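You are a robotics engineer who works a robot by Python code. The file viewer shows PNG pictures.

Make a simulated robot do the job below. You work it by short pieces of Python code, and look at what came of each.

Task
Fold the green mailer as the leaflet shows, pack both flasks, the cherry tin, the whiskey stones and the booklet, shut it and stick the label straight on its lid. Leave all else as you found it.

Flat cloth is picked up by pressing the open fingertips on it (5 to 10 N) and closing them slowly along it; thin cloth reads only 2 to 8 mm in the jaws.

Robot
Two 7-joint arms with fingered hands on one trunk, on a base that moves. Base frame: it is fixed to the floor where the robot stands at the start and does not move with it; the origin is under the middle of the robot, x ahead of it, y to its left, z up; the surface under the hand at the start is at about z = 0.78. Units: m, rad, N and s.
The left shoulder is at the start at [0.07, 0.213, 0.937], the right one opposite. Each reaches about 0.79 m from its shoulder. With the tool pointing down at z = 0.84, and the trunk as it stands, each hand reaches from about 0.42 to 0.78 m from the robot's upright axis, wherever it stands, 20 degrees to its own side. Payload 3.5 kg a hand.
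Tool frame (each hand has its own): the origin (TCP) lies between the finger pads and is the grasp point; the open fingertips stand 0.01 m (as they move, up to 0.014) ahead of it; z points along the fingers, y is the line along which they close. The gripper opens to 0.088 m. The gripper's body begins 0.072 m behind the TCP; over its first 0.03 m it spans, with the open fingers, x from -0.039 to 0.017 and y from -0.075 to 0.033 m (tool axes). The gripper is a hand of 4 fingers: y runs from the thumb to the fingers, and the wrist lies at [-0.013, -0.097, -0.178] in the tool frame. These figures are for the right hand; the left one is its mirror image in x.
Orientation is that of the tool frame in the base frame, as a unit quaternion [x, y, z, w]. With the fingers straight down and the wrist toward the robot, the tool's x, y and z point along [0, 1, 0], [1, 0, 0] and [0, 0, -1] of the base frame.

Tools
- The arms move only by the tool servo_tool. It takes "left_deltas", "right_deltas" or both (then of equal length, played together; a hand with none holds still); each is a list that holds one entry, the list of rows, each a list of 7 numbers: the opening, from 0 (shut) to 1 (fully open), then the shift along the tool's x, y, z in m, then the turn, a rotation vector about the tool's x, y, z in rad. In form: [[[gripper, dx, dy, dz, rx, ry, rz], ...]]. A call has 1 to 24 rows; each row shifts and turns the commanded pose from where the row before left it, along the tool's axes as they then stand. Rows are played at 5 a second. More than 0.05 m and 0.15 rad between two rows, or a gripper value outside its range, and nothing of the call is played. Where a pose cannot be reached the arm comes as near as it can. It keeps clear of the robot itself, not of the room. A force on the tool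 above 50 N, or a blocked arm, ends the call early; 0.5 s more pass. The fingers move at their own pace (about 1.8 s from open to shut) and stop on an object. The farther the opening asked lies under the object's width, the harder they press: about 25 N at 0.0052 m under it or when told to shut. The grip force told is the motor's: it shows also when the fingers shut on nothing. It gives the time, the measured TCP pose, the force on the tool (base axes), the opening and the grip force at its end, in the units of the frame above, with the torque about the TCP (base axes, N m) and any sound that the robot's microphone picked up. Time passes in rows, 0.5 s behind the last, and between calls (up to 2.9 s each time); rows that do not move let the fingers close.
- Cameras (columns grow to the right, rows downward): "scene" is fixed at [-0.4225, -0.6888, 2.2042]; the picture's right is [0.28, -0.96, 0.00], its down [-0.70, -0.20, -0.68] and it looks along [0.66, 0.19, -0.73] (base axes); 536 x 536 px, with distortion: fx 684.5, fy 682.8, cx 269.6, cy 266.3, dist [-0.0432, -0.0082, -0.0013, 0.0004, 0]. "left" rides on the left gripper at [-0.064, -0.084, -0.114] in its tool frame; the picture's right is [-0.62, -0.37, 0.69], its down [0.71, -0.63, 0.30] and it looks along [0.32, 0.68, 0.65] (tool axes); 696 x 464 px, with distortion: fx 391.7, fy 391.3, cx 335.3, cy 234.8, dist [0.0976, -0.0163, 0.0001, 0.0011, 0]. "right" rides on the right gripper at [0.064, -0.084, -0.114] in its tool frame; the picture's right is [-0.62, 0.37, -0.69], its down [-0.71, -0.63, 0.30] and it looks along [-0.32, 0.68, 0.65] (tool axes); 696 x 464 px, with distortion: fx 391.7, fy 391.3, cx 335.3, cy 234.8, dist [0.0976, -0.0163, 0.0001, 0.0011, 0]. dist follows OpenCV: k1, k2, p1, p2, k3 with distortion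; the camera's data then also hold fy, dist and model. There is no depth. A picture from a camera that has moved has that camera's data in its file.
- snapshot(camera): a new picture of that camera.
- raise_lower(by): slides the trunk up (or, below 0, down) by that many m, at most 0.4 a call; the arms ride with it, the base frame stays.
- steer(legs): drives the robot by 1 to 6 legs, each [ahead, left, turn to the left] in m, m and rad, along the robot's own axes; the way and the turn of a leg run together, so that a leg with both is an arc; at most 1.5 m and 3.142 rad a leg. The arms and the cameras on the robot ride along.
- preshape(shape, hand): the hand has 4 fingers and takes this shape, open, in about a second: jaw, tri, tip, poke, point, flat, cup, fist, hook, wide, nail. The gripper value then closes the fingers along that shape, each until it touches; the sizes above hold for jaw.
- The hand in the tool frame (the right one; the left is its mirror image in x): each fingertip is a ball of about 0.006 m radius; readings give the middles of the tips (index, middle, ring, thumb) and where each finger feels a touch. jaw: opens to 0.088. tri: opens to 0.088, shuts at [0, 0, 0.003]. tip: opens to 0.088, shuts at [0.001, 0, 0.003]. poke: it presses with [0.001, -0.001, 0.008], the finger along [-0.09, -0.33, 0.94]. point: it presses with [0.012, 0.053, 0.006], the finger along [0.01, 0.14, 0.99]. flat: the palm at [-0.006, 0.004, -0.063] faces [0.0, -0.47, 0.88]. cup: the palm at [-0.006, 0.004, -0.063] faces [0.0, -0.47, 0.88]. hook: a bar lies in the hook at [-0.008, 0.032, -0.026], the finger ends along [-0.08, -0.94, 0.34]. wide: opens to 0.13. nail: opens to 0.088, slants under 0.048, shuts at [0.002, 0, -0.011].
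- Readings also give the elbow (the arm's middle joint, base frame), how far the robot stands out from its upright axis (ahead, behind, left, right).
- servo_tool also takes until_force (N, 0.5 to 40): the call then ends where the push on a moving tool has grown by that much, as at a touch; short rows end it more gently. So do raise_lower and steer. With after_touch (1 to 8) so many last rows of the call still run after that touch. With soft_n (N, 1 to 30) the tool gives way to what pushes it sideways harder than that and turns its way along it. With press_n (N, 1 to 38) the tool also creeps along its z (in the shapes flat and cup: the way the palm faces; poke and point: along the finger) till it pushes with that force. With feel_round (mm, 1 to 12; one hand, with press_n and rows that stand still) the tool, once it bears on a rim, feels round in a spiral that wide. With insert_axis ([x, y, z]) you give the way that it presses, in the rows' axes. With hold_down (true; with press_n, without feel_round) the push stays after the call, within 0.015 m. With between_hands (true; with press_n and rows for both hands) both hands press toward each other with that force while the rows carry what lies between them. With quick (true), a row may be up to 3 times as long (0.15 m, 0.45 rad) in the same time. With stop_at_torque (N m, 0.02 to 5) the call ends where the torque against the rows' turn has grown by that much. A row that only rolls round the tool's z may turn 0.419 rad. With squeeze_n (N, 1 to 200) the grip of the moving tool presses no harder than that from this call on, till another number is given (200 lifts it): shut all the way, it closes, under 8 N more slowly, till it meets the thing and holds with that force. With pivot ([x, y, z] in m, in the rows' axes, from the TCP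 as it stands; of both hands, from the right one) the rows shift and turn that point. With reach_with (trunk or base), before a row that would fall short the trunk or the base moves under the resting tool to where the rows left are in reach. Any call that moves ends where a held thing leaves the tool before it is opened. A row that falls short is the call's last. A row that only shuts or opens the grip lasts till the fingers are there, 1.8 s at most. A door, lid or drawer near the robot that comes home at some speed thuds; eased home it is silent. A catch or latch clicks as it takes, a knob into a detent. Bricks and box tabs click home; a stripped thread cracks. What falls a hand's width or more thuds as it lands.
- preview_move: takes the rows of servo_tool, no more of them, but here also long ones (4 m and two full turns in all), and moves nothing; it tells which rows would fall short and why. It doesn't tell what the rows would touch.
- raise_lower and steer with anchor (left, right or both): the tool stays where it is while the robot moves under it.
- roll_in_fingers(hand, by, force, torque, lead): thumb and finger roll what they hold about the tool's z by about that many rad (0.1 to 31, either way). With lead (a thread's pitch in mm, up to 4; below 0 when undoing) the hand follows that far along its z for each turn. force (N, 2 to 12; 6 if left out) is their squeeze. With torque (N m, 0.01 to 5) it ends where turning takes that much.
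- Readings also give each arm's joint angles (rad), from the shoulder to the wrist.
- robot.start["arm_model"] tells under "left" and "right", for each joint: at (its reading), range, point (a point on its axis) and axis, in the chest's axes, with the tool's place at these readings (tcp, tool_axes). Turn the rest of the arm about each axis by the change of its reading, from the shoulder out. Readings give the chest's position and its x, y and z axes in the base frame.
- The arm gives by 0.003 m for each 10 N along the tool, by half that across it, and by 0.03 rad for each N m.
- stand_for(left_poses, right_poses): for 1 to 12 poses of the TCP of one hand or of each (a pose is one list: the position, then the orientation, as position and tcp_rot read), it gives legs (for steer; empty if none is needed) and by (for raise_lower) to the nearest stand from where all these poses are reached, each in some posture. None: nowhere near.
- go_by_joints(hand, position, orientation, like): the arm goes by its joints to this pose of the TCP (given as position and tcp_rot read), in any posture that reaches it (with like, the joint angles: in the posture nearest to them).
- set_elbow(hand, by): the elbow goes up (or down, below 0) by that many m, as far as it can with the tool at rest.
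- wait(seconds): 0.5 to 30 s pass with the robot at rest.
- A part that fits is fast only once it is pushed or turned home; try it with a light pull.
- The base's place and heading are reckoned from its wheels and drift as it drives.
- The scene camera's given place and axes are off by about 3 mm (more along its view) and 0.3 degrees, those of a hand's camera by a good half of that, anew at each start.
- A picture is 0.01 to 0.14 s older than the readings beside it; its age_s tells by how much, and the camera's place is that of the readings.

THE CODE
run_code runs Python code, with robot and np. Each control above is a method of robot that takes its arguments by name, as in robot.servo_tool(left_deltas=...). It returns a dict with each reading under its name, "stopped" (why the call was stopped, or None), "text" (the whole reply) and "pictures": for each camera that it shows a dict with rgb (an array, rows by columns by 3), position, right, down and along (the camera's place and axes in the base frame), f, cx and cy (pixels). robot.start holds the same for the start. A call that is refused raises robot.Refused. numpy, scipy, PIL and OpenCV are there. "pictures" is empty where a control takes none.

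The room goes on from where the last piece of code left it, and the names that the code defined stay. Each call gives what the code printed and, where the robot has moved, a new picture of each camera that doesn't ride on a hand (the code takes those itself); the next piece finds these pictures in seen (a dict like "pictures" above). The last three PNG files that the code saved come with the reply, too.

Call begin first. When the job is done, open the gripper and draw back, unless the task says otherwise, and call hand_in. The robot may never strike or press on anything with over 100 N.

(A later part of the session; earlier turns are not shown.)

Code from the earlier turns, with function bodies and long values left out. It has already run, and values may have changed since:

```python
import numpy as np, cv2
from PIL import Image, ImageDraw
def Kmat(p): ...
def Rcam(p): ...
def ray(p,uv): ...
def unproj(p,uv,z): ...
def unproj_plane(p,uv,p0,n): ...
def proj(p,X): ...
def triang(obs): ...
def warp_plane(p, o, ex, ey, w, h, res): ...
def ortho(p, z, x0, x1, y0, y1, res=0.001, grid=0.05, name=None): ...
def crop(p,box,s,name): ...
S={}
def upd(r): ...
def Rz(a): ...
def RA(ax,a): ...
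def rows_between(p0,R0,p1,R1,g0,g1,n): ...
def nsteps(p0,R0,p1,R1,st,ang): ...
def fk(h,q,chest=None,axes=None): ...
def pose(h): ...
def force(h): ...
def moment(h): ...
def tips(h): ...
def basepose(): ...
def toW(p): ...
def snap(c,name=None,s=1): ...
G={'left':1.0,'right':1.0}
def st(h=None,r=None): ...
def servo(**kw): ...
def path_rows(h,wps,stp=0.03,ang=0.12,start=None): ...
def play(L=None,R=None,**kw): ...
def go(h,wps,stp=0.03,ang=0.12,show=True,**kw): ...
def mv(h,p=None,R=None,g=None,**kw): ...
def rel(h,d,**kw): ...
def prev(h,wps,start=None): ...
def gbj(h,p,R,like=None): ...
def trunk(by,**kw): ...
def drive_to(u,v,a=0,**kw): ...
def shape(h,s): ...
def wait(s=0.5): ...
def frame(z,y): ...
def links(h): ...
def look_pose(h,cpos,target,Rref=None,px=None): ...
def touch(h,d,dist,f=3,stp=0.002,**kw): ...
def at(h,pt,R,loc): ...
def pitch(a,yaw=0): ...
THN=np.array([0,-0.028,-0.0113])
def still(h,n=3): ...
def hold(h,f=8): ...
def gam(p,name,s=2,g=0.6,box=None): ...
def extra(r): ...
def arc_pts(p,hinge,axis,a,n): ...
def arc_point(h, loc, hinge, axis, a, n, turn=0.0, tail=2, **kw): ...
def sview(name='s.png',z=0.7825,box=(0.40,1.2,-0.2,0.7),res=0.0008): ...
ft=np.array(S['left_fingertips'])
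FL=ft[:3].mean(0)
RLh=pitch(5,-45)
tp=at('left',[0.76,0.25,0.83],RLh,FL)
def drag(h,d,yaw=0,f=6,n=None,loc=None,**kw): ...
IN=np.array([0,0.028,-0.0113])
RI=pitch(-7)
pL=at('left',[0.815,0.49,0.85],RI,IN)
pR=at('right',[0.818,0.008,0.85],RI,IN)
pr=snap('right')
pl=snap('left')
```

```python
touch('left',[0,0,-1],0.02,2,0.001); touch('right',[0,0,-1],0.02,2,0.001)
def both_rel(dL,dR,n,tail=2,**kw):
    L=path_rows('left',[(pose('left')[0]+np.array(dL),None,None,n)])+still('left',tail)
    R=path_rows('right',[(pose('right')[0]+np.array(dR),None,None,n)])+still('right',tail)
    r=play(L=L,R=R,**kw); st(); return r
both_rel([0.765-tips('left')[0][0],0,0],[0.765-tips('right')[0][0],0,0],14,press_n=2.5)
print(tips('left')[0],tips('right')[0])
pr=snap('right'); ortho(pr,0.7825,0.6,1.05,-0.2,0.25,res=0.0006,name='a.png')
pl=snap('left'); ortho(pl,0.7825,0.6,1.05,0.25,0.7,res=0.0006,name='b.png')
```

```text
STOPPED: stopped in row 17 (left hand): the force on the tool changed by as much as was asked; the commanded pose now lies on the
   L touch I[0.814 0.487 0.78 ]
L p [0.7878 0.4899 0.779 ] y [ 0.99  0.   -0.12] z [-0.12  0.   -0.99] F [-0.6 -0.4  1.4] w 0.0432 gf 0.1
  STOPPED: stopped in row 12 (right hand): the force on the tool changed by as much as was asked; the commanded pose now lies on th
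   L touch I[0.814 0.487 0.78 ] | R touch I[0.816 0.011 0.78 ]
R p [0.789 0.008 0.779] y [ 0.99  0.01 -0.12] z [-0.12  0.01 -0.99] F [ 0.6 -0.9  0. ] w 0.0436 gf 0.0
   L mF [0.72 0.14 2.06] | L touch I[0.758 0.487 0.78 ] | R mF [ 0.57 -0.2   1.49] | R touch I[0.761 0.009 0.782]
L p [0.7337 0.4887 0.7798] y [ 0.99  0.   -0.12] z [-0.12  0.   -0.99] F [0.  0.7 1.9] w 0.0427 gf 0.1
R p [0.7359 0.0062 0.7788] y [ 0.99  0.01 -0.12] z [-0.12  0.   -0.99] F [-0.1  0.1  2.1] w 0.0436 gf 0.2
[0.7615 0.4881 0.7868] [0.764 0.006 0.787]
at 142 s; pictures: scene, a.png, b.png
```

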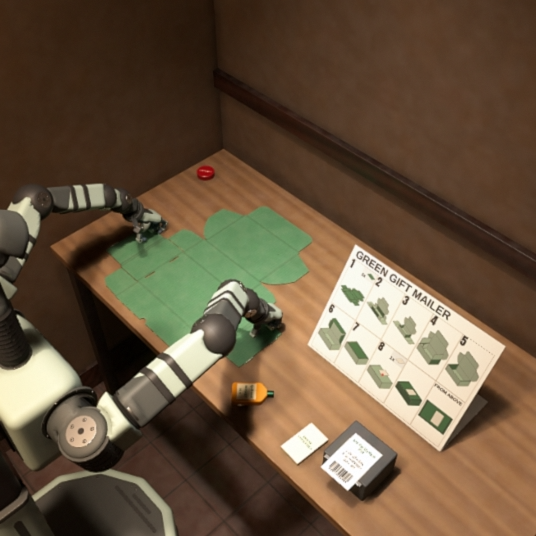

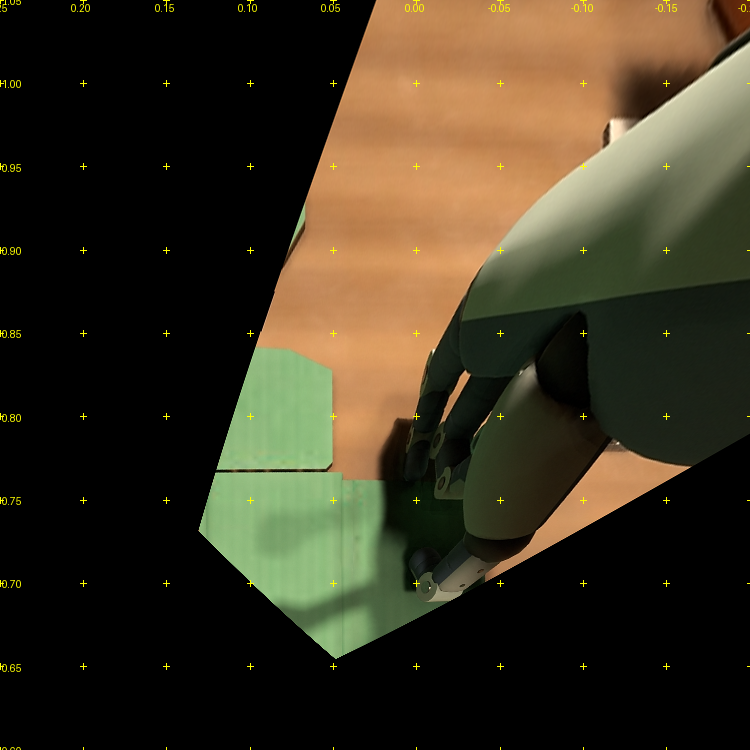

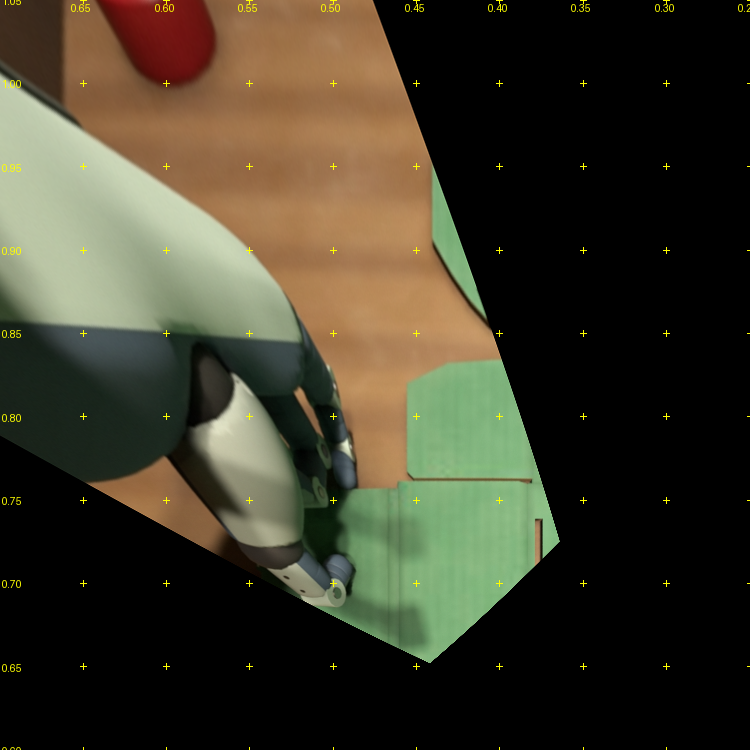

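```python
both_rel([0.695-tips('left')[0][0],0,0],[0.694-tips('right')[0][0],0,0],16,press_n=2.5)
both_rel([0.008,0,0.0],[0.008,0,0.0],1,tail=0)
both_rel([0,0,0.10],[0,0,0.10],4,tail=0)
drive_to(0.04,0.09,0)
play(L=path_rows('left',[([0.62,0.36,0.95],pitch(0,-40))]),R=path_rows('right',[([0.50,0.12,0.93],pitch(-10))])); st()
sview()
pr=snap('right'); ortho(pr,0.7825,0.42,0.95,-0.1,0.45,res=0.0005,name='a.png')
```

```text
L mF [1.17 0.   2.02] | L touch I[0.695 0.486 0.781] | R mF [0.47 0.02 1.17] | R touch I[0.691 0.007 0.78 ]
L p [0.6684 0.488  0.7789] y [ 0.99  0.   -0.12] z [-0.12  0.   -0.99] F [1.9 0.3 2.8] w 0.0433 gf 0.1
R p [0.6652 0.0057 0.7776] y [ 0.99  0.01 -0.12] z [-0.12  0.01 -0.99] F [0.8 0.7 1.4] w 0.0439 gf 0.1
   L touch I[0.699 0.484 0.78 ] | R touch I[0.697 0.01  0.781]
L p [0.6749 0.4877 0.779 ] y [ 0.99  0.   -0.12] z [-0.12  0.   -0.99] F [0.1 0.3 1.6] w 0.0414 gf 0.1
R p [0.6729 0.0067 0.7791] y [ 0.99  0.01 -0.12] z [-0.12  0.   -0.99] F [-1.1  0.1  2.5] w 0.0422 gf 0.0
L p [0.6754 0.4872 0.8776] y [ 0.99  0.   -0.12] z [-0.12  0.   -0.99] F [ 0.4 -0.3  0.7] w 0.0433 gf 0.0
R p [0.674  0.004  0.8782] y [ 0.99  0.01 -0.12] z [-0.12  0.   -0.99] F [ 0.  -0.8  0.4] w 0.0448 gf 0.1
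base [0.0348 0.0883 0.1905]
L p [0.6206 0.3619 0.948 ] y [ 0.77 -0.64  0.  ] z [ 0. -0. -1.] F [ 0.1 -0.  -0.3] w 0.0433 gf 0.1
R p [0.5002 0.1202 0.9292] y [ 0.98  0.   -0.17] z [-0.17  0.   -0.98] F [-0.3  0.4  0.4] w 0.0448 gf 0.1
at 152 s; pictures: scene, s.png, a.png
```

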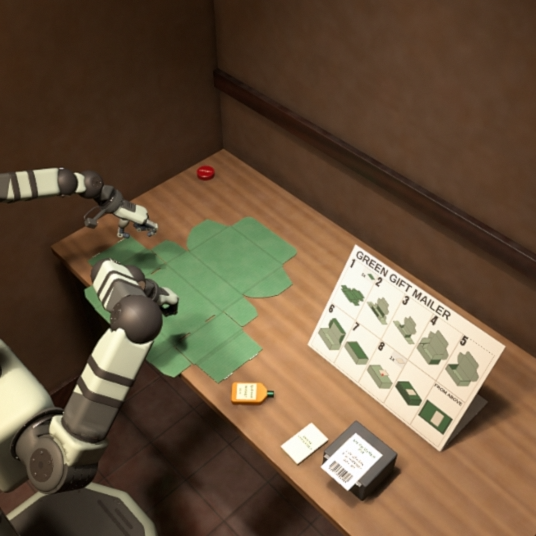

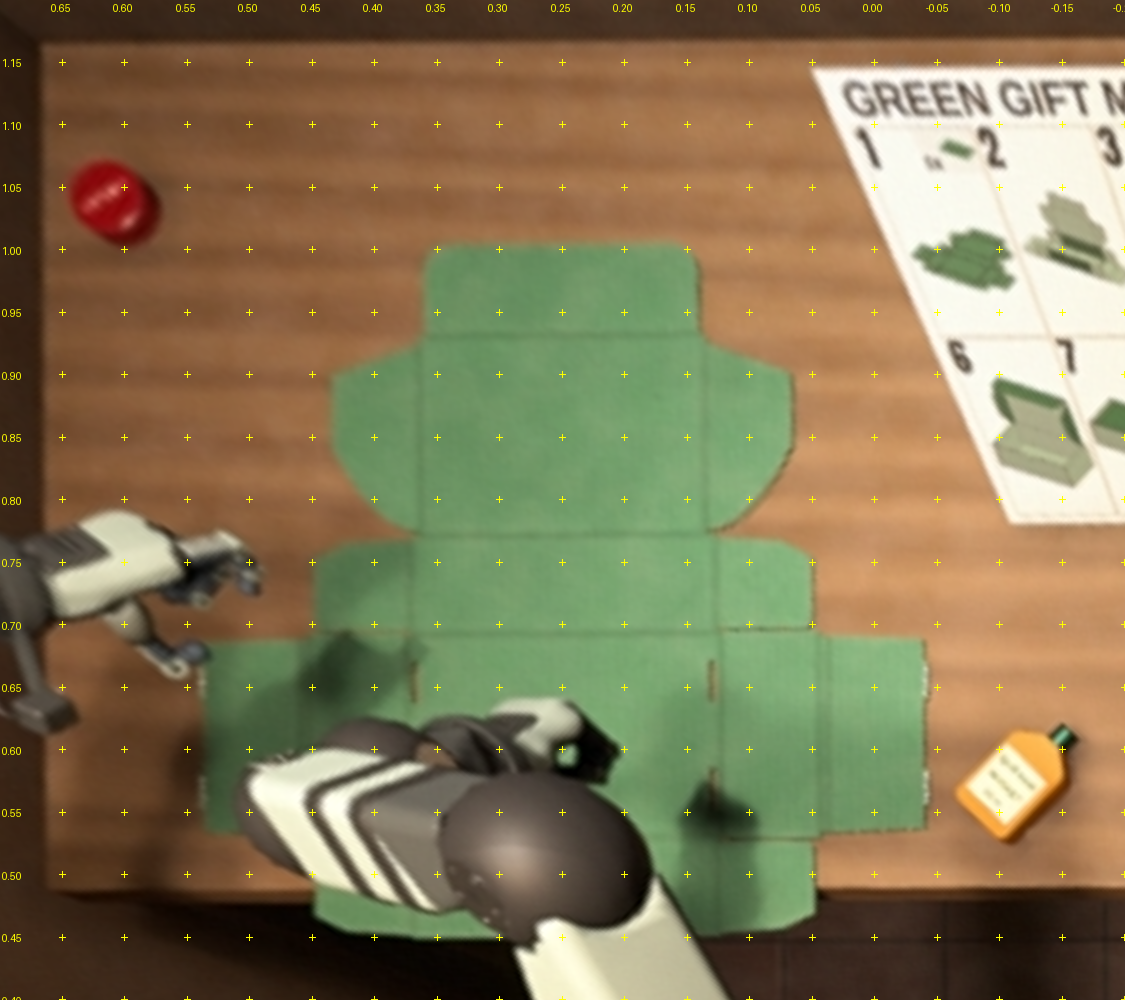

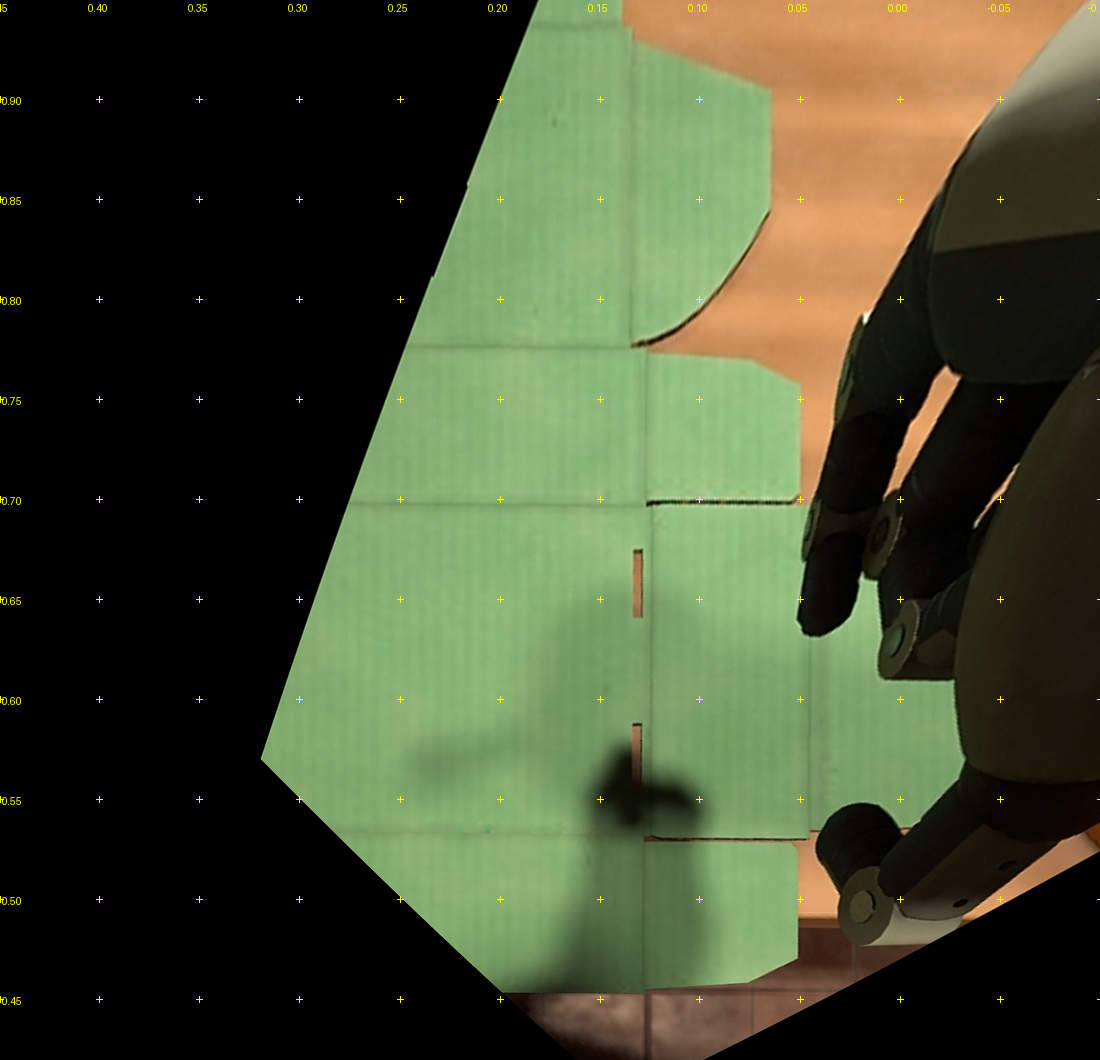

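```python
lib5 = r'''
HD,HW,HH=0.0822,0.1265,0.079
BOX=dict(u=0.6152,v=0.2505,yaw=0.3,z=0.782,F=0,B=0,LID=0,T=0,eFL=0,eFR=0,eBL=0,eBR=0,SL=0,SR=0,aL=0,aR=0,bL=0,bR=0,fL=0,fR=0)
def T_(R,t):
    M=np.eye(4); M[:3,:3]=R.as_matrix(); M[:3,3]=t; return M
def hingeT(pos,outyaw,ang):   # child frame: x outward, z inner normal
    return T_(Rz(outyaw)*RA([0,-1,0],ang),pos)
def frames(b):
    F={}; F['base']=T_(Rz(b['yaw'])*RA([0,-1,0],b.get('tilt',0))*RA([1,0,0],b.get('roll',0)),[b['u'],b['v'],b['z']])
    F['F']=F['base']@hingeT([-HD,0,0],180,b['F']); F['B']=F['base']@hingeT([HD,0,0],0,b['B'])
    F['LID']=F['B']@hingeT([HH,0,0],0,b['LID']); F['T']=F['LID']@hingeT([0.160,0,0],0,b['T'])
    for s,k in((1,'L'),(-1,'R')):
        F['eF'+k]=F['F']@hingeT([0,-s*0.1235,0],-s*90,b['eF'+k]); F['eB'+k]=F['B']@hingeT([0,s*0.1235,0],s*90,b['eB'+k])
        F['S'+k]=F['base']@hingeT([0,s*HW,0],s*90,b['S'+k]); F['a'+k]=F['S'+k]@hingeT([0.0795,0,0],0,b['a'+k]); F['b'+k]=F['a'+k]@hingeT([0.007,0,0],0,b['b'+k])
        F['f'+k]=F['LID']@hingeT([0,s*0.1165,0],s*90,b['f'+k])
    return F
def outline(k):
    rect=lambda L,w:[(0,-w),(L,-w),(L,w),(0,w)]
    if k=='base': return [(-HD,-HW),(HD,-HW),(HD,HW),(-HD,HW)]
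    if k=='F': return [(0,-0.1235),(HH,-0.1235),(HH,-0.011),(HH-0.011,0),(HH,0.011),(HH,0.1235),(0,0.1235)]
    if k=='B': return rect(HH,0.1235)
    if k=='LID': return rect(0.160,0.1165)
    if k=='T': return [(0,-0.111),(0.055,-0.109),(0.069,-0.103),(0.074,-0.09),(0.074,0.09),(0.069,0.103),(0.055,0.109),(0,0.111)]
    if k[0]=='e':
        sg=1 if k in('eFL','eBR') else -1
        return [(x,sg*y) for x,y in[(0,0.002),(0.074,0.002),(0.077,0.005),(0.077,0.061),(0.053,0.073),(0,0.077)]]
    if k[0]=='S': return rect(0.0795,0.083)
    if k[0]=='a': return rect(0.007,0.079)
    if k[0]=='b': return [(0,-0.079),(0.0765,-0.0765),(0.0765,0.0765),(0,0.079)]
    if k[0]=='f':
        sg=-1 if k=='fL' else 1
        return [(x,sg*y) for x,y in[(0,0.001),(0.018,0.006),(0.035,0.018),(0.052,0.040),(0.070,0.068),(0.070,0.129),(0,0.153)]]
def P(b,k,x,y,z=0): return (frames(b)[k]@np.array([x,y,z,1.]))[:3]
def polys(b):
    F=frames(b); return {k:np.array([(F[k]@np.array([x,y,0,1.]))[:3] for x,y in outline(k)]) for k in F}
def overlay(p,b,name,s=2,g=0.7,box=None,only=None):
    I=Image.fromarray(np.clip((p['rgb']/255.)**g*255,0,255).astype(np.uint8)); I=I.resize((int(I.width*s),int(I.height*s)),Image.LANCZOS); D=ImageDraw.Draw(I)
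    for k,V in polys(b).items():
        if only and k not in only: continue
        for i in range(len(V)):
            X=V[i]+np.linspace(0,1,12)[:,None]*(V[(i+1)%len(V)]-V[i])
            Xc=(X-p['position'])@Rcam(p).T; ok=(Xc[:,2]>0.02)&((Xc[:,0]**2+Xc[:,1]**2)<1.6*Xc[:,2]**2)
            uv=(proj(p,X)+0.5)*s
            for j in range(11):
                if ok[j] and ok[j+1]: D.line([*uv[j],*uv[j+1]],fill=(255,0,255))
    if box: I=I.crop([int(x*s) for x in box])
    I.save(name); return I
def fit(b,keys,obs):
    # obs: (picture, panel, (x,y), pixel)
    from scipy.optimize import least_squares
    sc_=np.array([0.001 if k in('u','v','z') else 1. for k in keys])
    def res(x):
        c=dict(b); c.update(zip(keys,x*sc_)); return np.concatenate([proj(p,P(c,k,*xy))-np.array(uv) for p,k,xy,uv in obs])
    r=least_squares(res,np.array([b.get(k,0) for k in keys])/sc_); c=dict(b); c.update(zip(keys,map(float,r.x*sc_)))
    print({k:round(c[k],4) for k in keys},'res',np.round(r.fun,1)); return c
'''
open('lib5.py','w').write(lib5); exec(lib5)
shape('left','jaw')
RLh=pitch(0,-80)
mv('left',[0.655,0.31,0.85],RLh,g=0.6); mv('left',[0.655,0.31,0.802],RLh)
touch('left',[0,0,-1],0.02,3,0.0015); hold('left',8); print(S['stands out'])
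RT=pitch(27)
w=[(at('right',[0.435,0.18,0.86],RT,THN),RT),(at('right',[0.435,0.18,0.770],RT,THN),RT),(at('right',[0.460,0.18,0.770],RT,THN),RT)]
print(prev('right',w))
go('right',w[:1]); print(links('right'))
pr=snap('right'); overlay(pr,BOX,'r1.png')
```

```text
L p [0.6563 0.3071 0.8505] y [ 0.17 -0.99 -0.  ] z [-0.01 -0.   -1.  ] F [-0.3 -0.2 -0.6] w 0.0504 gf 0.1
L p [0.653  0.3119 0.8033] y [ 0.17 -0.99  0.  ] z [ 0.01  0.   -1.  ] F [ 0.9 -0.6 -0.1] w 0.0531 gf 0.0
  STOPPED: stopped in row 9 (left hand): the force on the tool changed by as much as was asked; the commanded pose now lies on the 
   L touch M[0.666 0.281 0.783]
L p [0.654  0.3113 0.7929] y [ 0.17 -0.99  0.  ] z [ 0.01  0.   -1.  ] F [-0.1  0.6  2.1] w 0.0529 gf 0.1
   L mF [-1.18  0.65  7.22] | L touch M[0.667 0.28  0.783] T[0.645 0.348 0.782] | R mF [-0.03 -0.01  0.14]
L p [0.6544 0.3104 0.7923] y [ 0.17 -0.99  0.  ] z [ 0.01 -0.   -1.  ] F [-1.4  0.6  7.5] w 0.0536 gf 0.1
[0.657, 0.265, 0.395, 0.275]
right hand would fall short: row 1, 2, 3 (row 1: the arm would meet the robot's body; short by 0.037 m and 0.244 rad; another posture of the arm reaches the last pose; with reach_with the robot looks for a place from which the rows are in reach)
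right fingertips at the last pose, as now bent (base frame): [[0.532, -0.105, 0.794], [0.492, -0.091, 0.806], [0.481, -0.099, 0.81], [0.488, -0.079, 0.769]]
   L touch M[0.666 0.28  0.783] T[0.646 0.346 0.783] | right hand out of reach, approached as far as the arm can: row 5 (row 5: the arm would meet the robot's body; short by 0.008 m and 0.052 rad)
R p [0.4759 0.1639 0.881 ] y [0.95 0.   0.3 ] z [ 0.3   0.   -0.95] F [ 0.4  0.  -0.7] w 0.0448 gf 0.0
[[ 0.107  -0.0533  1.0652]
 [ 0.1069 -0.1208  1.0653]
 [ 0.1758 -0.0925  1.1132]
 [ 0.3356 -0.0012  1.2112]
 [ 0.2861  0.1702  1.0766]
 [ 0.3282  0.1508  1.021 ]
 [ 0.3731  0.151   0.9893]]
at 162 s; pictures: scene, r1.png
```

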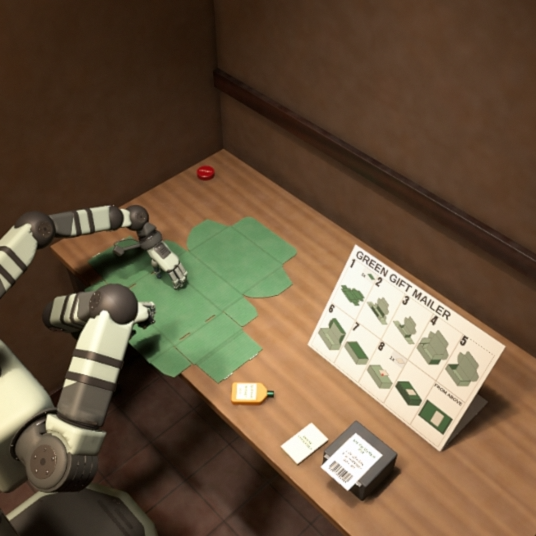

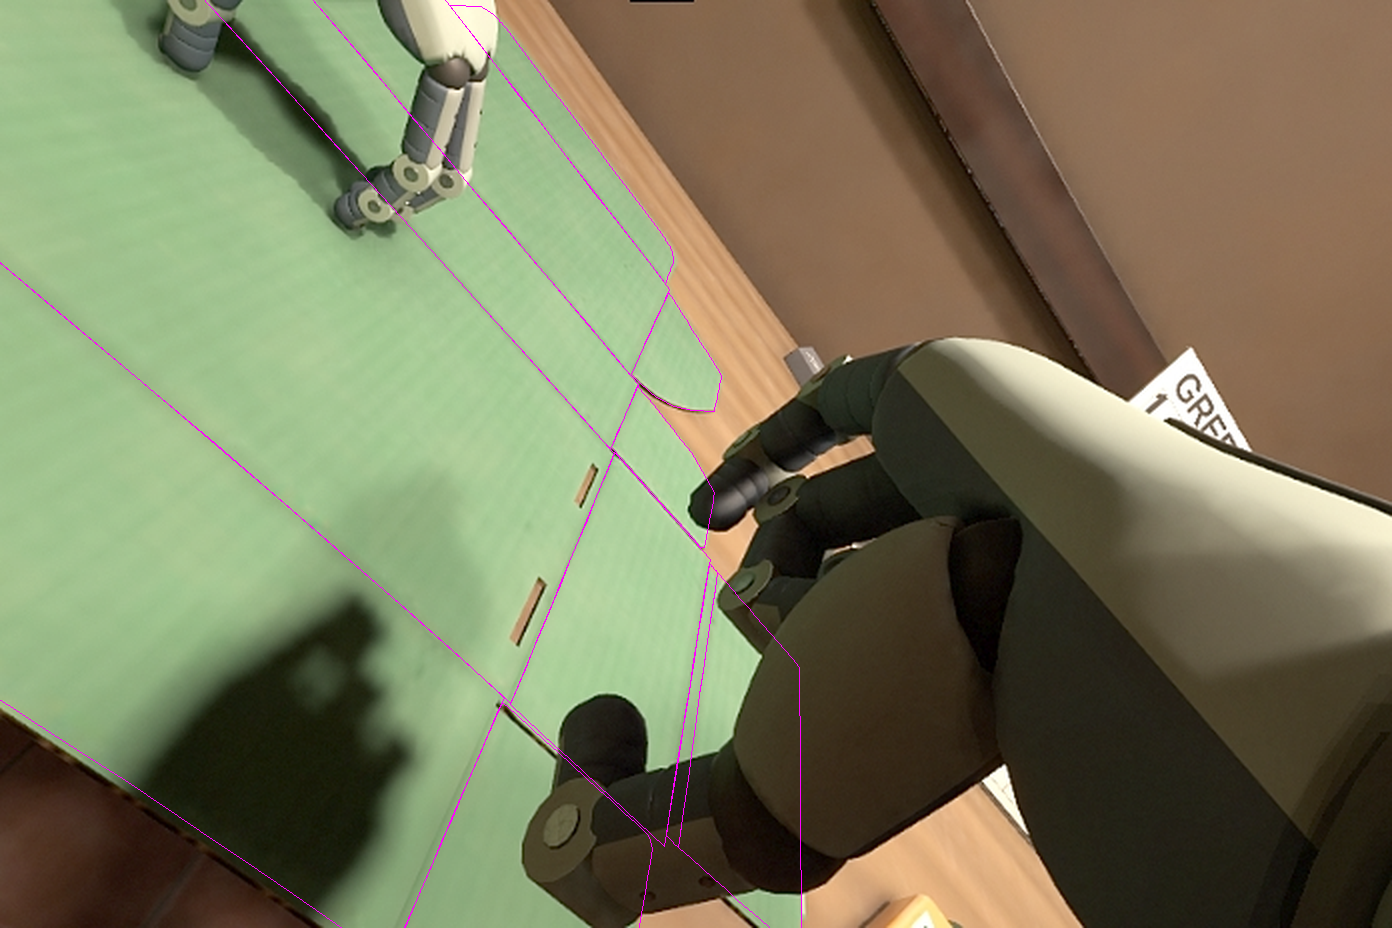

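```python
rel('left',[0,0,0.01])
drive_to(-0.03,0.11,0,anchor='both')
st(); print(S['stands out'])
RT=pitch(27,25)
w=[(at('right',[0.435,0.18,0.86],RT,THN),RT),(at('right',[0.435,0.18,0.770],RT,THN),RT),(at('right',[0.460,0.18,0.770],RT,THN),RT),(at('right',[0.53,0.18,0.85],RT,THN),RT),(at('right',[0.58,0.18,0.83],RT,THN),RT)]
print(prev('right',w))
```

```text
L p [0.6555 0.3102 0.798 ] y [ 0.17 -0.99 -0.  ] z [ 0.  0. -1.] F [-0.3  0.3 -0.4] w 0.0535 gf 0.0
   cut short: leg 1
base [ 0.0003  0.1012 -0.2105]
L p [0.6564 0.3099 0.7978] y [ 0.17 -0.99 -0.  ] z [ 0.01  0.   -1.  ] F [-0.7 -0.3 -0.2] w 0.0533 gf 0.1
R p [0.4766 0.1631 0.8797] y [0.95 0.   0.3 ] z [ 0.3   0.   -0.95] F [ 1.   0.5 -0.1] w 0.0448 gf 0.1
[0.696, 0.265, 0.364, 0.276]
every row is in reach
right fingertips at the last pose, as now bent (base frame): [[0.64, -0.143, 0.856], [0.599, -0.147, 0.867], [0.592, -0.16, 0.871], [0.59, -0.138, 0.831]]
at 166 s; pictures: scene
```

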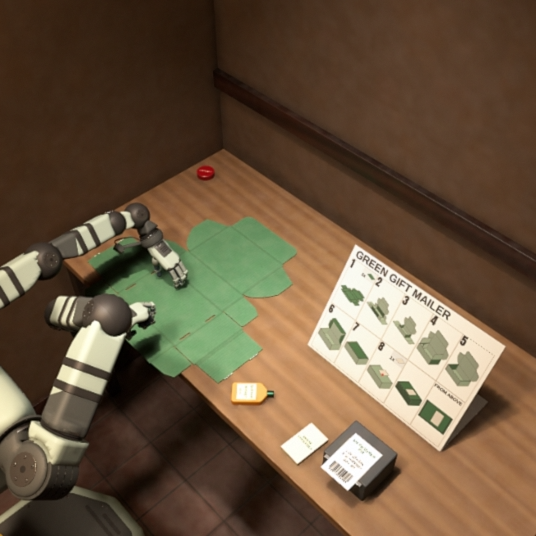

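```python
mv('left',[0.648,0.315,0.80],RLh)
touch('left',[0,0,-1],0.02,3,0.0015); hold('left',8)
go('right',w[:1]); go('right',w[:1]); go('right',w[1:2]); go('right',w[2:3],stp=0.01); print(tips('right')[3])
def ball_at(hinge,out,th,r,off):
    # point at radius r on a panel raised th degrees from the direction out, off on its outer side
    out=np.array(out,float); up=np.array([0,0,1.]); t=np.radians(th)
    d=out*np.cos(t)+up*np.sin(t); n=-out*np.sin(t)+up*np.cos(t)
    return np.array(hinge)+r*d-off*n
HF=np.array([0.533,0.18,0.782])
def fold_front(ths,r=0.071,tail=4):
    wps=[(at('right',ball_at(HF,[-1,0,0],t,r,0.007),RT,THN),RT,None,1) for t in ths]
    rr=play(R=path_rows('right',wps)+still('right',tail)); return rr
for t in [[0,3],[6,10],[15,20],[25,30,35]]:
    print(t[-1]); fold_front(t,tail=5)
pr=snap('right'); b=dict(BOX,F=35); overlay(pr,b,'r1.png')
```

```text
L p [0.6464 0.3149 0.8011] y [ 0.17 -0.99 -0.  ] z [ 0.  0. -1.] F [-0.4  0.   0.1] w 0.0533 gf 0.1
  STOPPED: stopped in row 9 (left hand): the force on the tool changed by as much as was asked; the commanded pose now lies on the 
   L touch M[0.658 0.283 0.782]
L p [0.6464 0.313  0.7935] y [ 0.17 -0.99 -0.  ] z [ 0.01  0.   -1.  ] F [-0.2  0.3  1.2] w 0.0533 gf 0.0
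   L mF [ 0.28 -0.3   6.89] | L touch I[0.645 0.276 0.783] M[0.658 0.282 0.783] | R mF [ 0.02 -0.1   0.02]
L p [0.6466 0.3131 0.7934] y [ 0.17 -0.99  0.  ] z [ 0.01 -0.   -1.  ] F [0.9 0.1 7.7] w 0.0541 gf 0.0
   L touch M[0.658 0.282 0.783] T[0.637 0.349 0.784]
R p [0.461  0.1919 0.8636] y [0.81 0.38 0.46] z [ 0.41  0.19 -0.89] F [-0.2  0.1  0.1] w 0.0448 gf 0.1
   L touch M[0.659 0.283 0.783] T[0.638 0.349 0.784]
R p [0.4625 0.1931 0.8628] y [0.81 0.38 0.45] z [ 0.41  0.19 -0.89] F [-0.7  0.   0. ] w 0.0448 gf 0.1
   L touch M[0.658 0.283 0.784] T[0.635 0.349 0.784]
R p [0.4626 0.1941 0.7746] y [0.81 0.38 0.45] z [ 0.41  0.19 -0.89] F [0.8 0.6 0.5] w 0.0448 gf 0.0
   L touch I[0.644 0.282 0.781] M[0.66  0.284 0.782] T[0.638 0.351 0.782]
R p [0.4869 0.1924 0.769 ] y [0.81 0.38 0.45] z [ 0.41  0.19 -0.89] F [ 0.2 -0.2 -0.1] w 0.0448 gf 0.0
[0.4599 0.179  0.7667]
3
   L mF [-0.08  0.65  8.61] | L touch I[0.644 0.283 0.782] M[0.66  0.285 0.781] T[0.639 0.347 0.782] | R mF [-0.02  0.39 -0.74] | R touch T[0.46  0.178 0.785]
10
   L mF [-0.04  0.96  8.37] | L touch I[0.645 0.282 0.784] M[0.659 0.284 0.784] T[0.638 0.347 0.784] | R mF [-0.31 -0.9  -2.52] | R touch T[0.462 0.181 0.792]
20
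   L mF [0.17 0.52 8.71] | L touch I[0.644 0.281 0.786] T[0.638 0.346 0.785] | R mF [-0.7  -0.55 -2.62] | R touch T[0.464 0.182 0.803]
35
   L mF [1.68 0.21 9.78] | L touch I[0.646 0.28  0.787] T[0.639 0.346 0.789] | R mF [-1.74 -0.98 -2.95] | R touch T[0.473 0.178 0.823]
at 181 s; pictures: scene, r1.png
```

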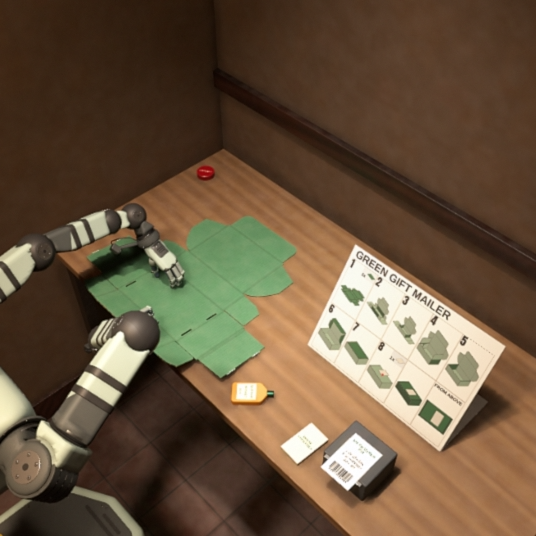

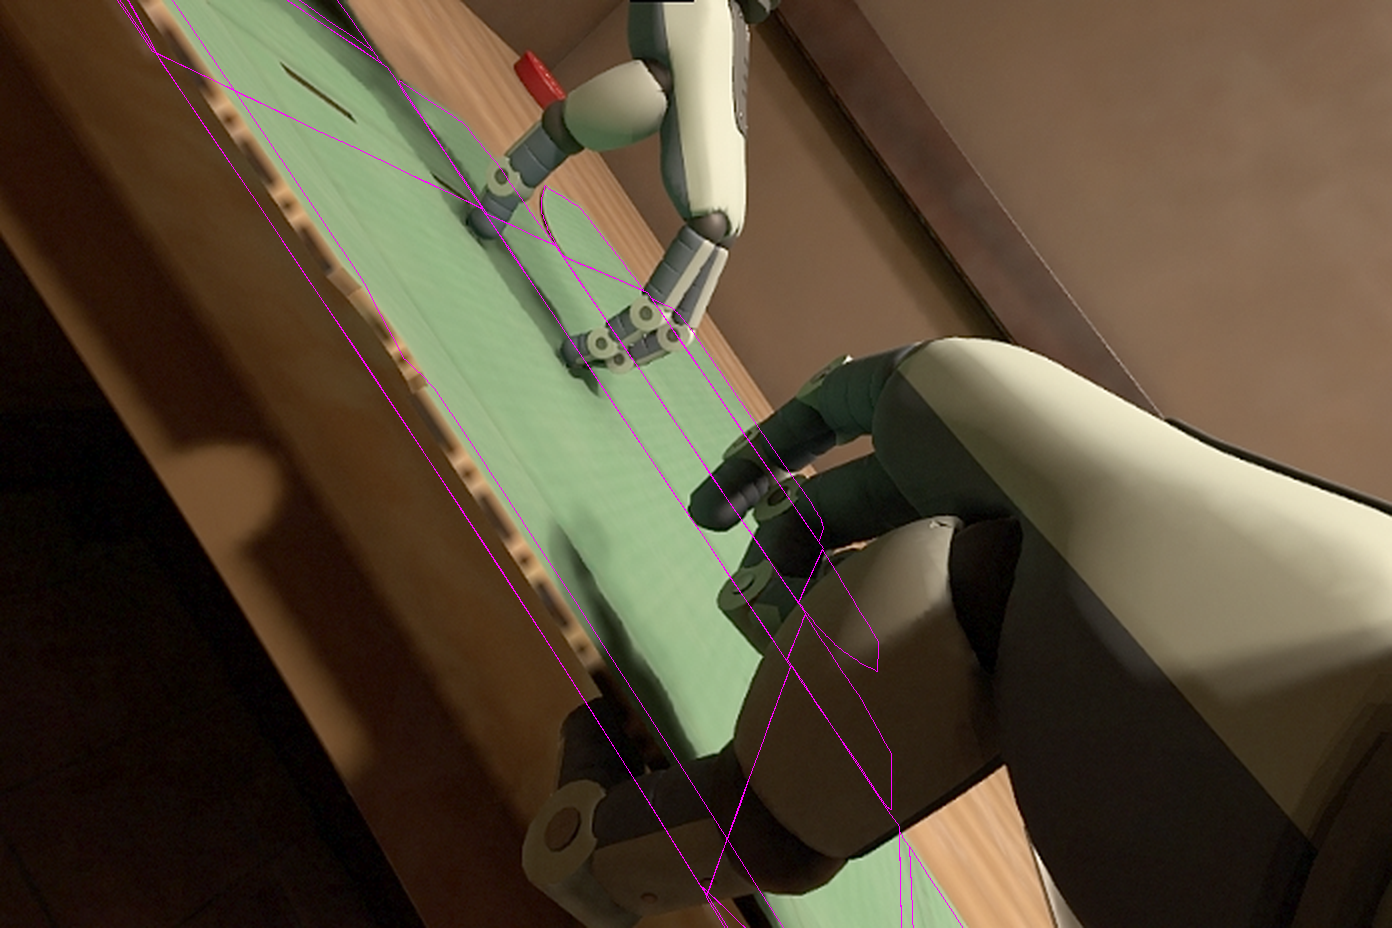

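```python
hold('left',18); hold('left',18); print(tips('left'))
wait(1)
for t in [[32,30],[27,25],[22,20],[17,15],[12,10]]:
    print(t[-1]); fold_front(t,tail=4)
pr=snap('right'); b=dict(BOX,F=15); overlay(pr,b,'r1.png')
```

```text
L mF [ 0.44 -0.03 15.35] | L touch I[0.646 0.281 0.788] T[0.639 0.347 0.786] | R mF [-1.15 -1.11 -3.89] | R touch T[0.471 0.177 0.823]
L p [0.6481 0.3141 0.7966] y [ 0.18 -0.98  0.  ] z [ 0. -0. -1.] F [-0.2  0.7 17.2] w 0.049 gf 0.0
   L mF [-0.36  0.41 17.95] | L touch I[0.646 0.281 0.786] T[0.639 0.348 0.787] | R mF [-0.26 -0.72 -4.71] | R touch T[0.473 0.179 0.822]
L p [0.6481 0.3135 0.7957] y [ 0.17 -0.98  0.  ] z [ 0.01 -0.   -1.  ] F [-0.5  1.4 17.9] w 0.0488 gf 0.3
[[0.6488 0.2846 0.7924]
 [0.6626 0.2836 0.7923]
 [0.6762 0.2846 0.796 ]
 [0.6426 0.3441 0.7932]]
   L mF [-0.42  0.48 17.56] | L touch I[0.646 0.281 0.785] T[0.64  0.346 0.786] | R mF [ 0.07 -0.73 -4.82] | R touch T[0.473 0.177 0.822]
30
   L mF [-0.16  0.67 16.26] | L touch I[0.645 0.281 0.784] M[0.658 0.283 0.784] T[0.638 0.348 0.783] | R mF [-0.02 -0.89 -3.93] | R touch T[0.471 0.181 0.814]
25
   L mF [-1.3   0.12 16.42] | L touch I[0.644 0.281 0.783] M[0.661 0.282 0.783] T[0.638 0.347 0.782] | R mF [ 0.03 -0.29 -3.06] | R touch T[0.464 0.18  0.812]
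20
   L mF [-1.03  0.04 16.81] | L touch I[0.645 0.281 0.783] M[0.661 0.283 0.782] T[0.638 0.347 0.782] | R mF [-1.65  0.14 -1.14] | R touch T[0.466 0.18  0.804]
15
   L mF [-0.98  0.03 16.84] | L touch I[0.645 0.281 0.782] M[0.66  0.282 0.783] T[0.637 0.346 0.782] | R mF [-0.59  0.04 -0.45] | R touch T[0.463 0.181 0.799]
10
   L mF [-0.89  0.33 16.87] | L touch I[0.645 0.281 0.783] M[0.66  0.282 0.783] T[0.638 0.347 0.782] | R mF [ 0.12 -0.08 -0.09]
at 192 s; pictures: scene, r1.png
```

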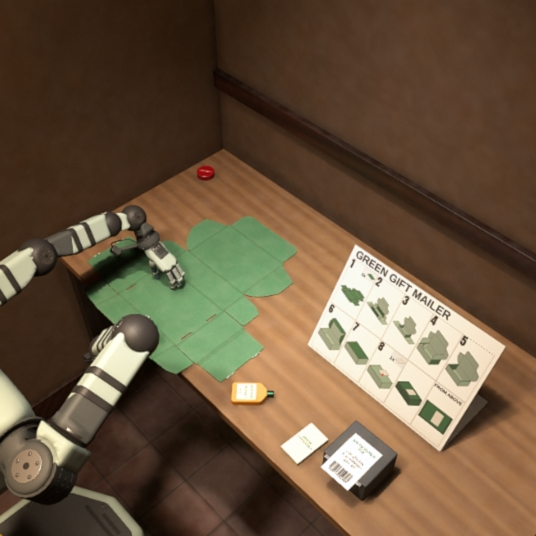

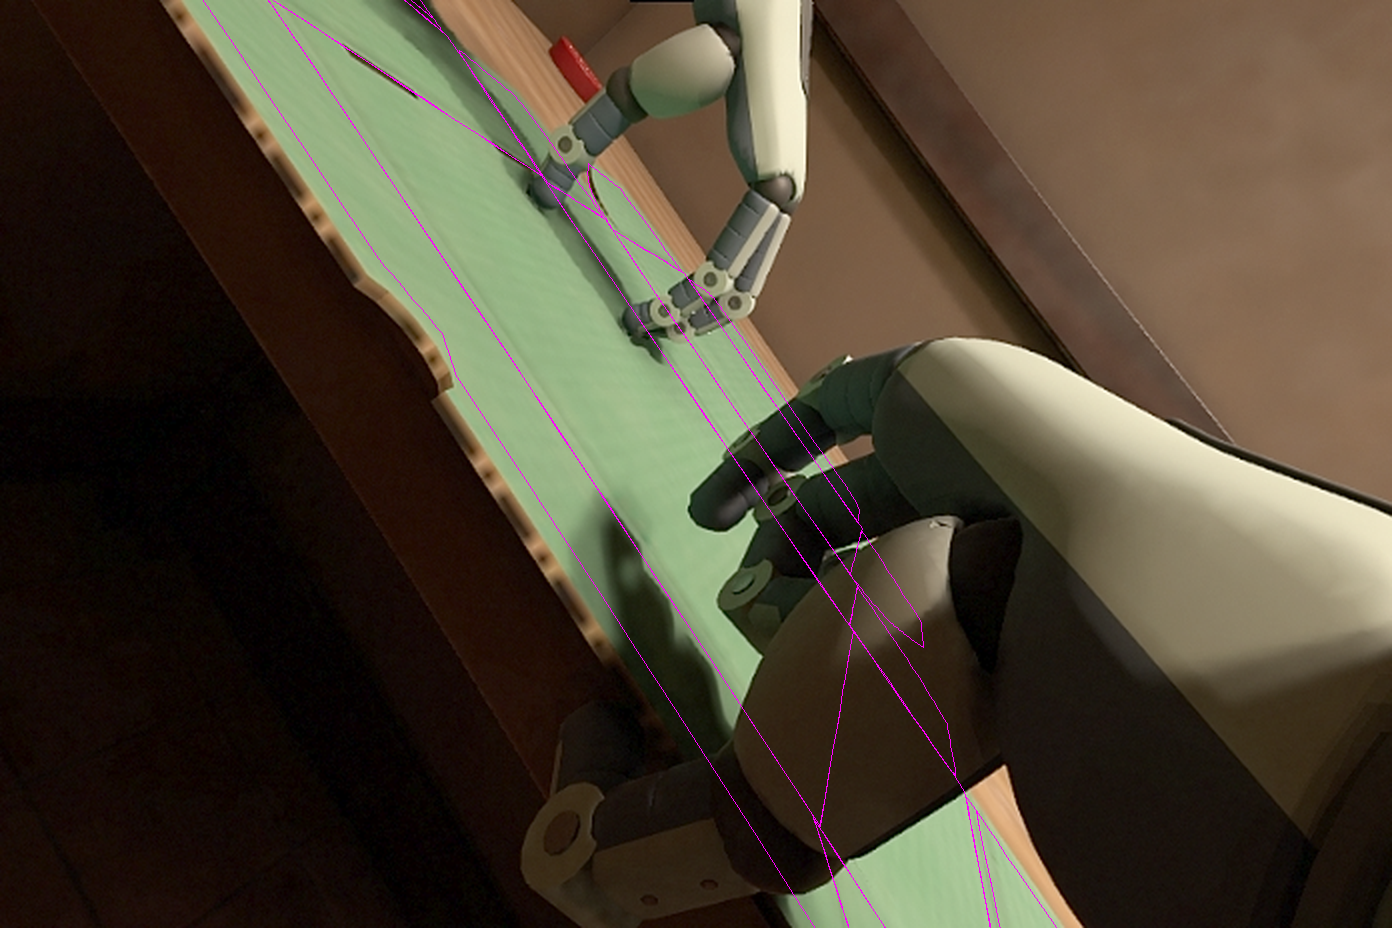

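```python
rel('left',[0,0,0.02]); mv('left',[0.603,0.30,0.80],RLh)
touch('left',[0,0,-1],0.02,3,0.0015); hold('left',16)
for t in [[15,20,25,30,35,40,45],[50,55,60,65],[70,75,80,85,90]]:
    print(t[-1]); fold_front(t,tail=4)
pr=snap('right'); b=dict(BOX,F=90); overlay(pr,b,'r1.png')
for t in [[85,80],[75,70],[65,60],[55,50]]:
    print(t[-1]); fold_front(t,tail=4)
pr=snap('right'); b=dict(BOX,F=65); overlay(pr,b,'r2.png')
```

```text
STOPPED: stopped in row 1 (left hand): the held thing left the tool; the commanded pose is now the measured one
L p [0.6473 0.3138 0.8   ] y [ 0.17 -0.99  0.  ] z [ 0.  0. -1.] F [ 0.7  0.2 -0.1] w 0.0538 gf 0.1
L p [0.6017 0.2995 0.8017] y [ 0.17 -0.98  0.  ] z [ 0.  0. -1.] F [0.1 0.5 0.8] w 0.0538 gf 0.0
  STOPPED: stopped in row 8 (left hand): the force on the tool changed by as much as was asked; the commanded pose now lies on the 
   L touch M[0.612 0.269 0.783]
L p [0.6001 0.2989 0.7931] y [ 0.17 -0.99  0.  ] z [ 0.  0. -1.] F [ 0.5  1.  -0.2] w 0.0524 gf 0.2
   L mF [-1.23  0.99 13.39] | L touch I[0.597 0.263 0.782] M[0.612 0.27  0.782] T[0.591 0.336 0.783] | R mF [-0.01  0.18 -0.09]
L p [0.6001 0.2989 0.7922] y [ 0.17 -0.99  0.01] z [ 0.01 -0.01 -1.  ] F [-3.3  2.5 15.5] w 0.0527 gf 0.0
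45
   L mF [-2.7   1.89 15.76] | L touch I[0.599 0.262 0.782] M[0.613 0.269 0.783] T[0.592 0.334 0.783] | R mF [-1.11 -0.86 -4.52] | R touch T[0.48  0.181 0.83 ]
65
   L mF [-0.33  1.06 15.6 ] | L touch I[0.602 0.262 0.782] M[0.615 0.267 0.782] T[0.594 0.333 0.782] | R mF [-2.16 -0.85 -3.31] | R touch T[0.501 0.18  0.847]
90
   L mF [ 0.94 -0.87 15.49] | L touch I[0.602 0.259 0.782] M[0.616 0.266 0.782] T[0.595 0.332 0.782] | R mF [-3.29 -0.27 -1.72] | R touch T[0.531 0.18  0.85 ]
80
   L mF [ 1.09 -0.62 15.07] | L touch I[0.601 0.26  0.782] M[0.616 0.266 0.782] T[0.595 0.331 0.783] | R mF [-2.17 -0.36  0.61] | R touch T[0.521 0.18  0.848]
70
   L mF [ 0.66 -0.57 15.57] | L touch I[0.601 0.26  0.782] M[0.617 0.266 0.782] T[0.595 0.333 0.784] | R mF [-1.31 -0.11  0.18] | R touch T[0.505 0.18  0.847]
60
   L mF [ 0.63 -0.75 15.65] | L touch I[0.601 0.26  0.78 ] M[0.615 0.266 0.78 ] T[0.594 0.332 0.781] | R mF [-0.4  -0.31 -0.03] | R touch T[0.497 0.179 0.844]
50
   L mF [ 0.4  -0.27 15.12] | L touch M[0.615 0.266 0.781] T[0.594 0.333 0.781] | R mF [ 0.03 -0.29  0.01]
at 209 s; pictures: scene, r1.png, r2.png
```

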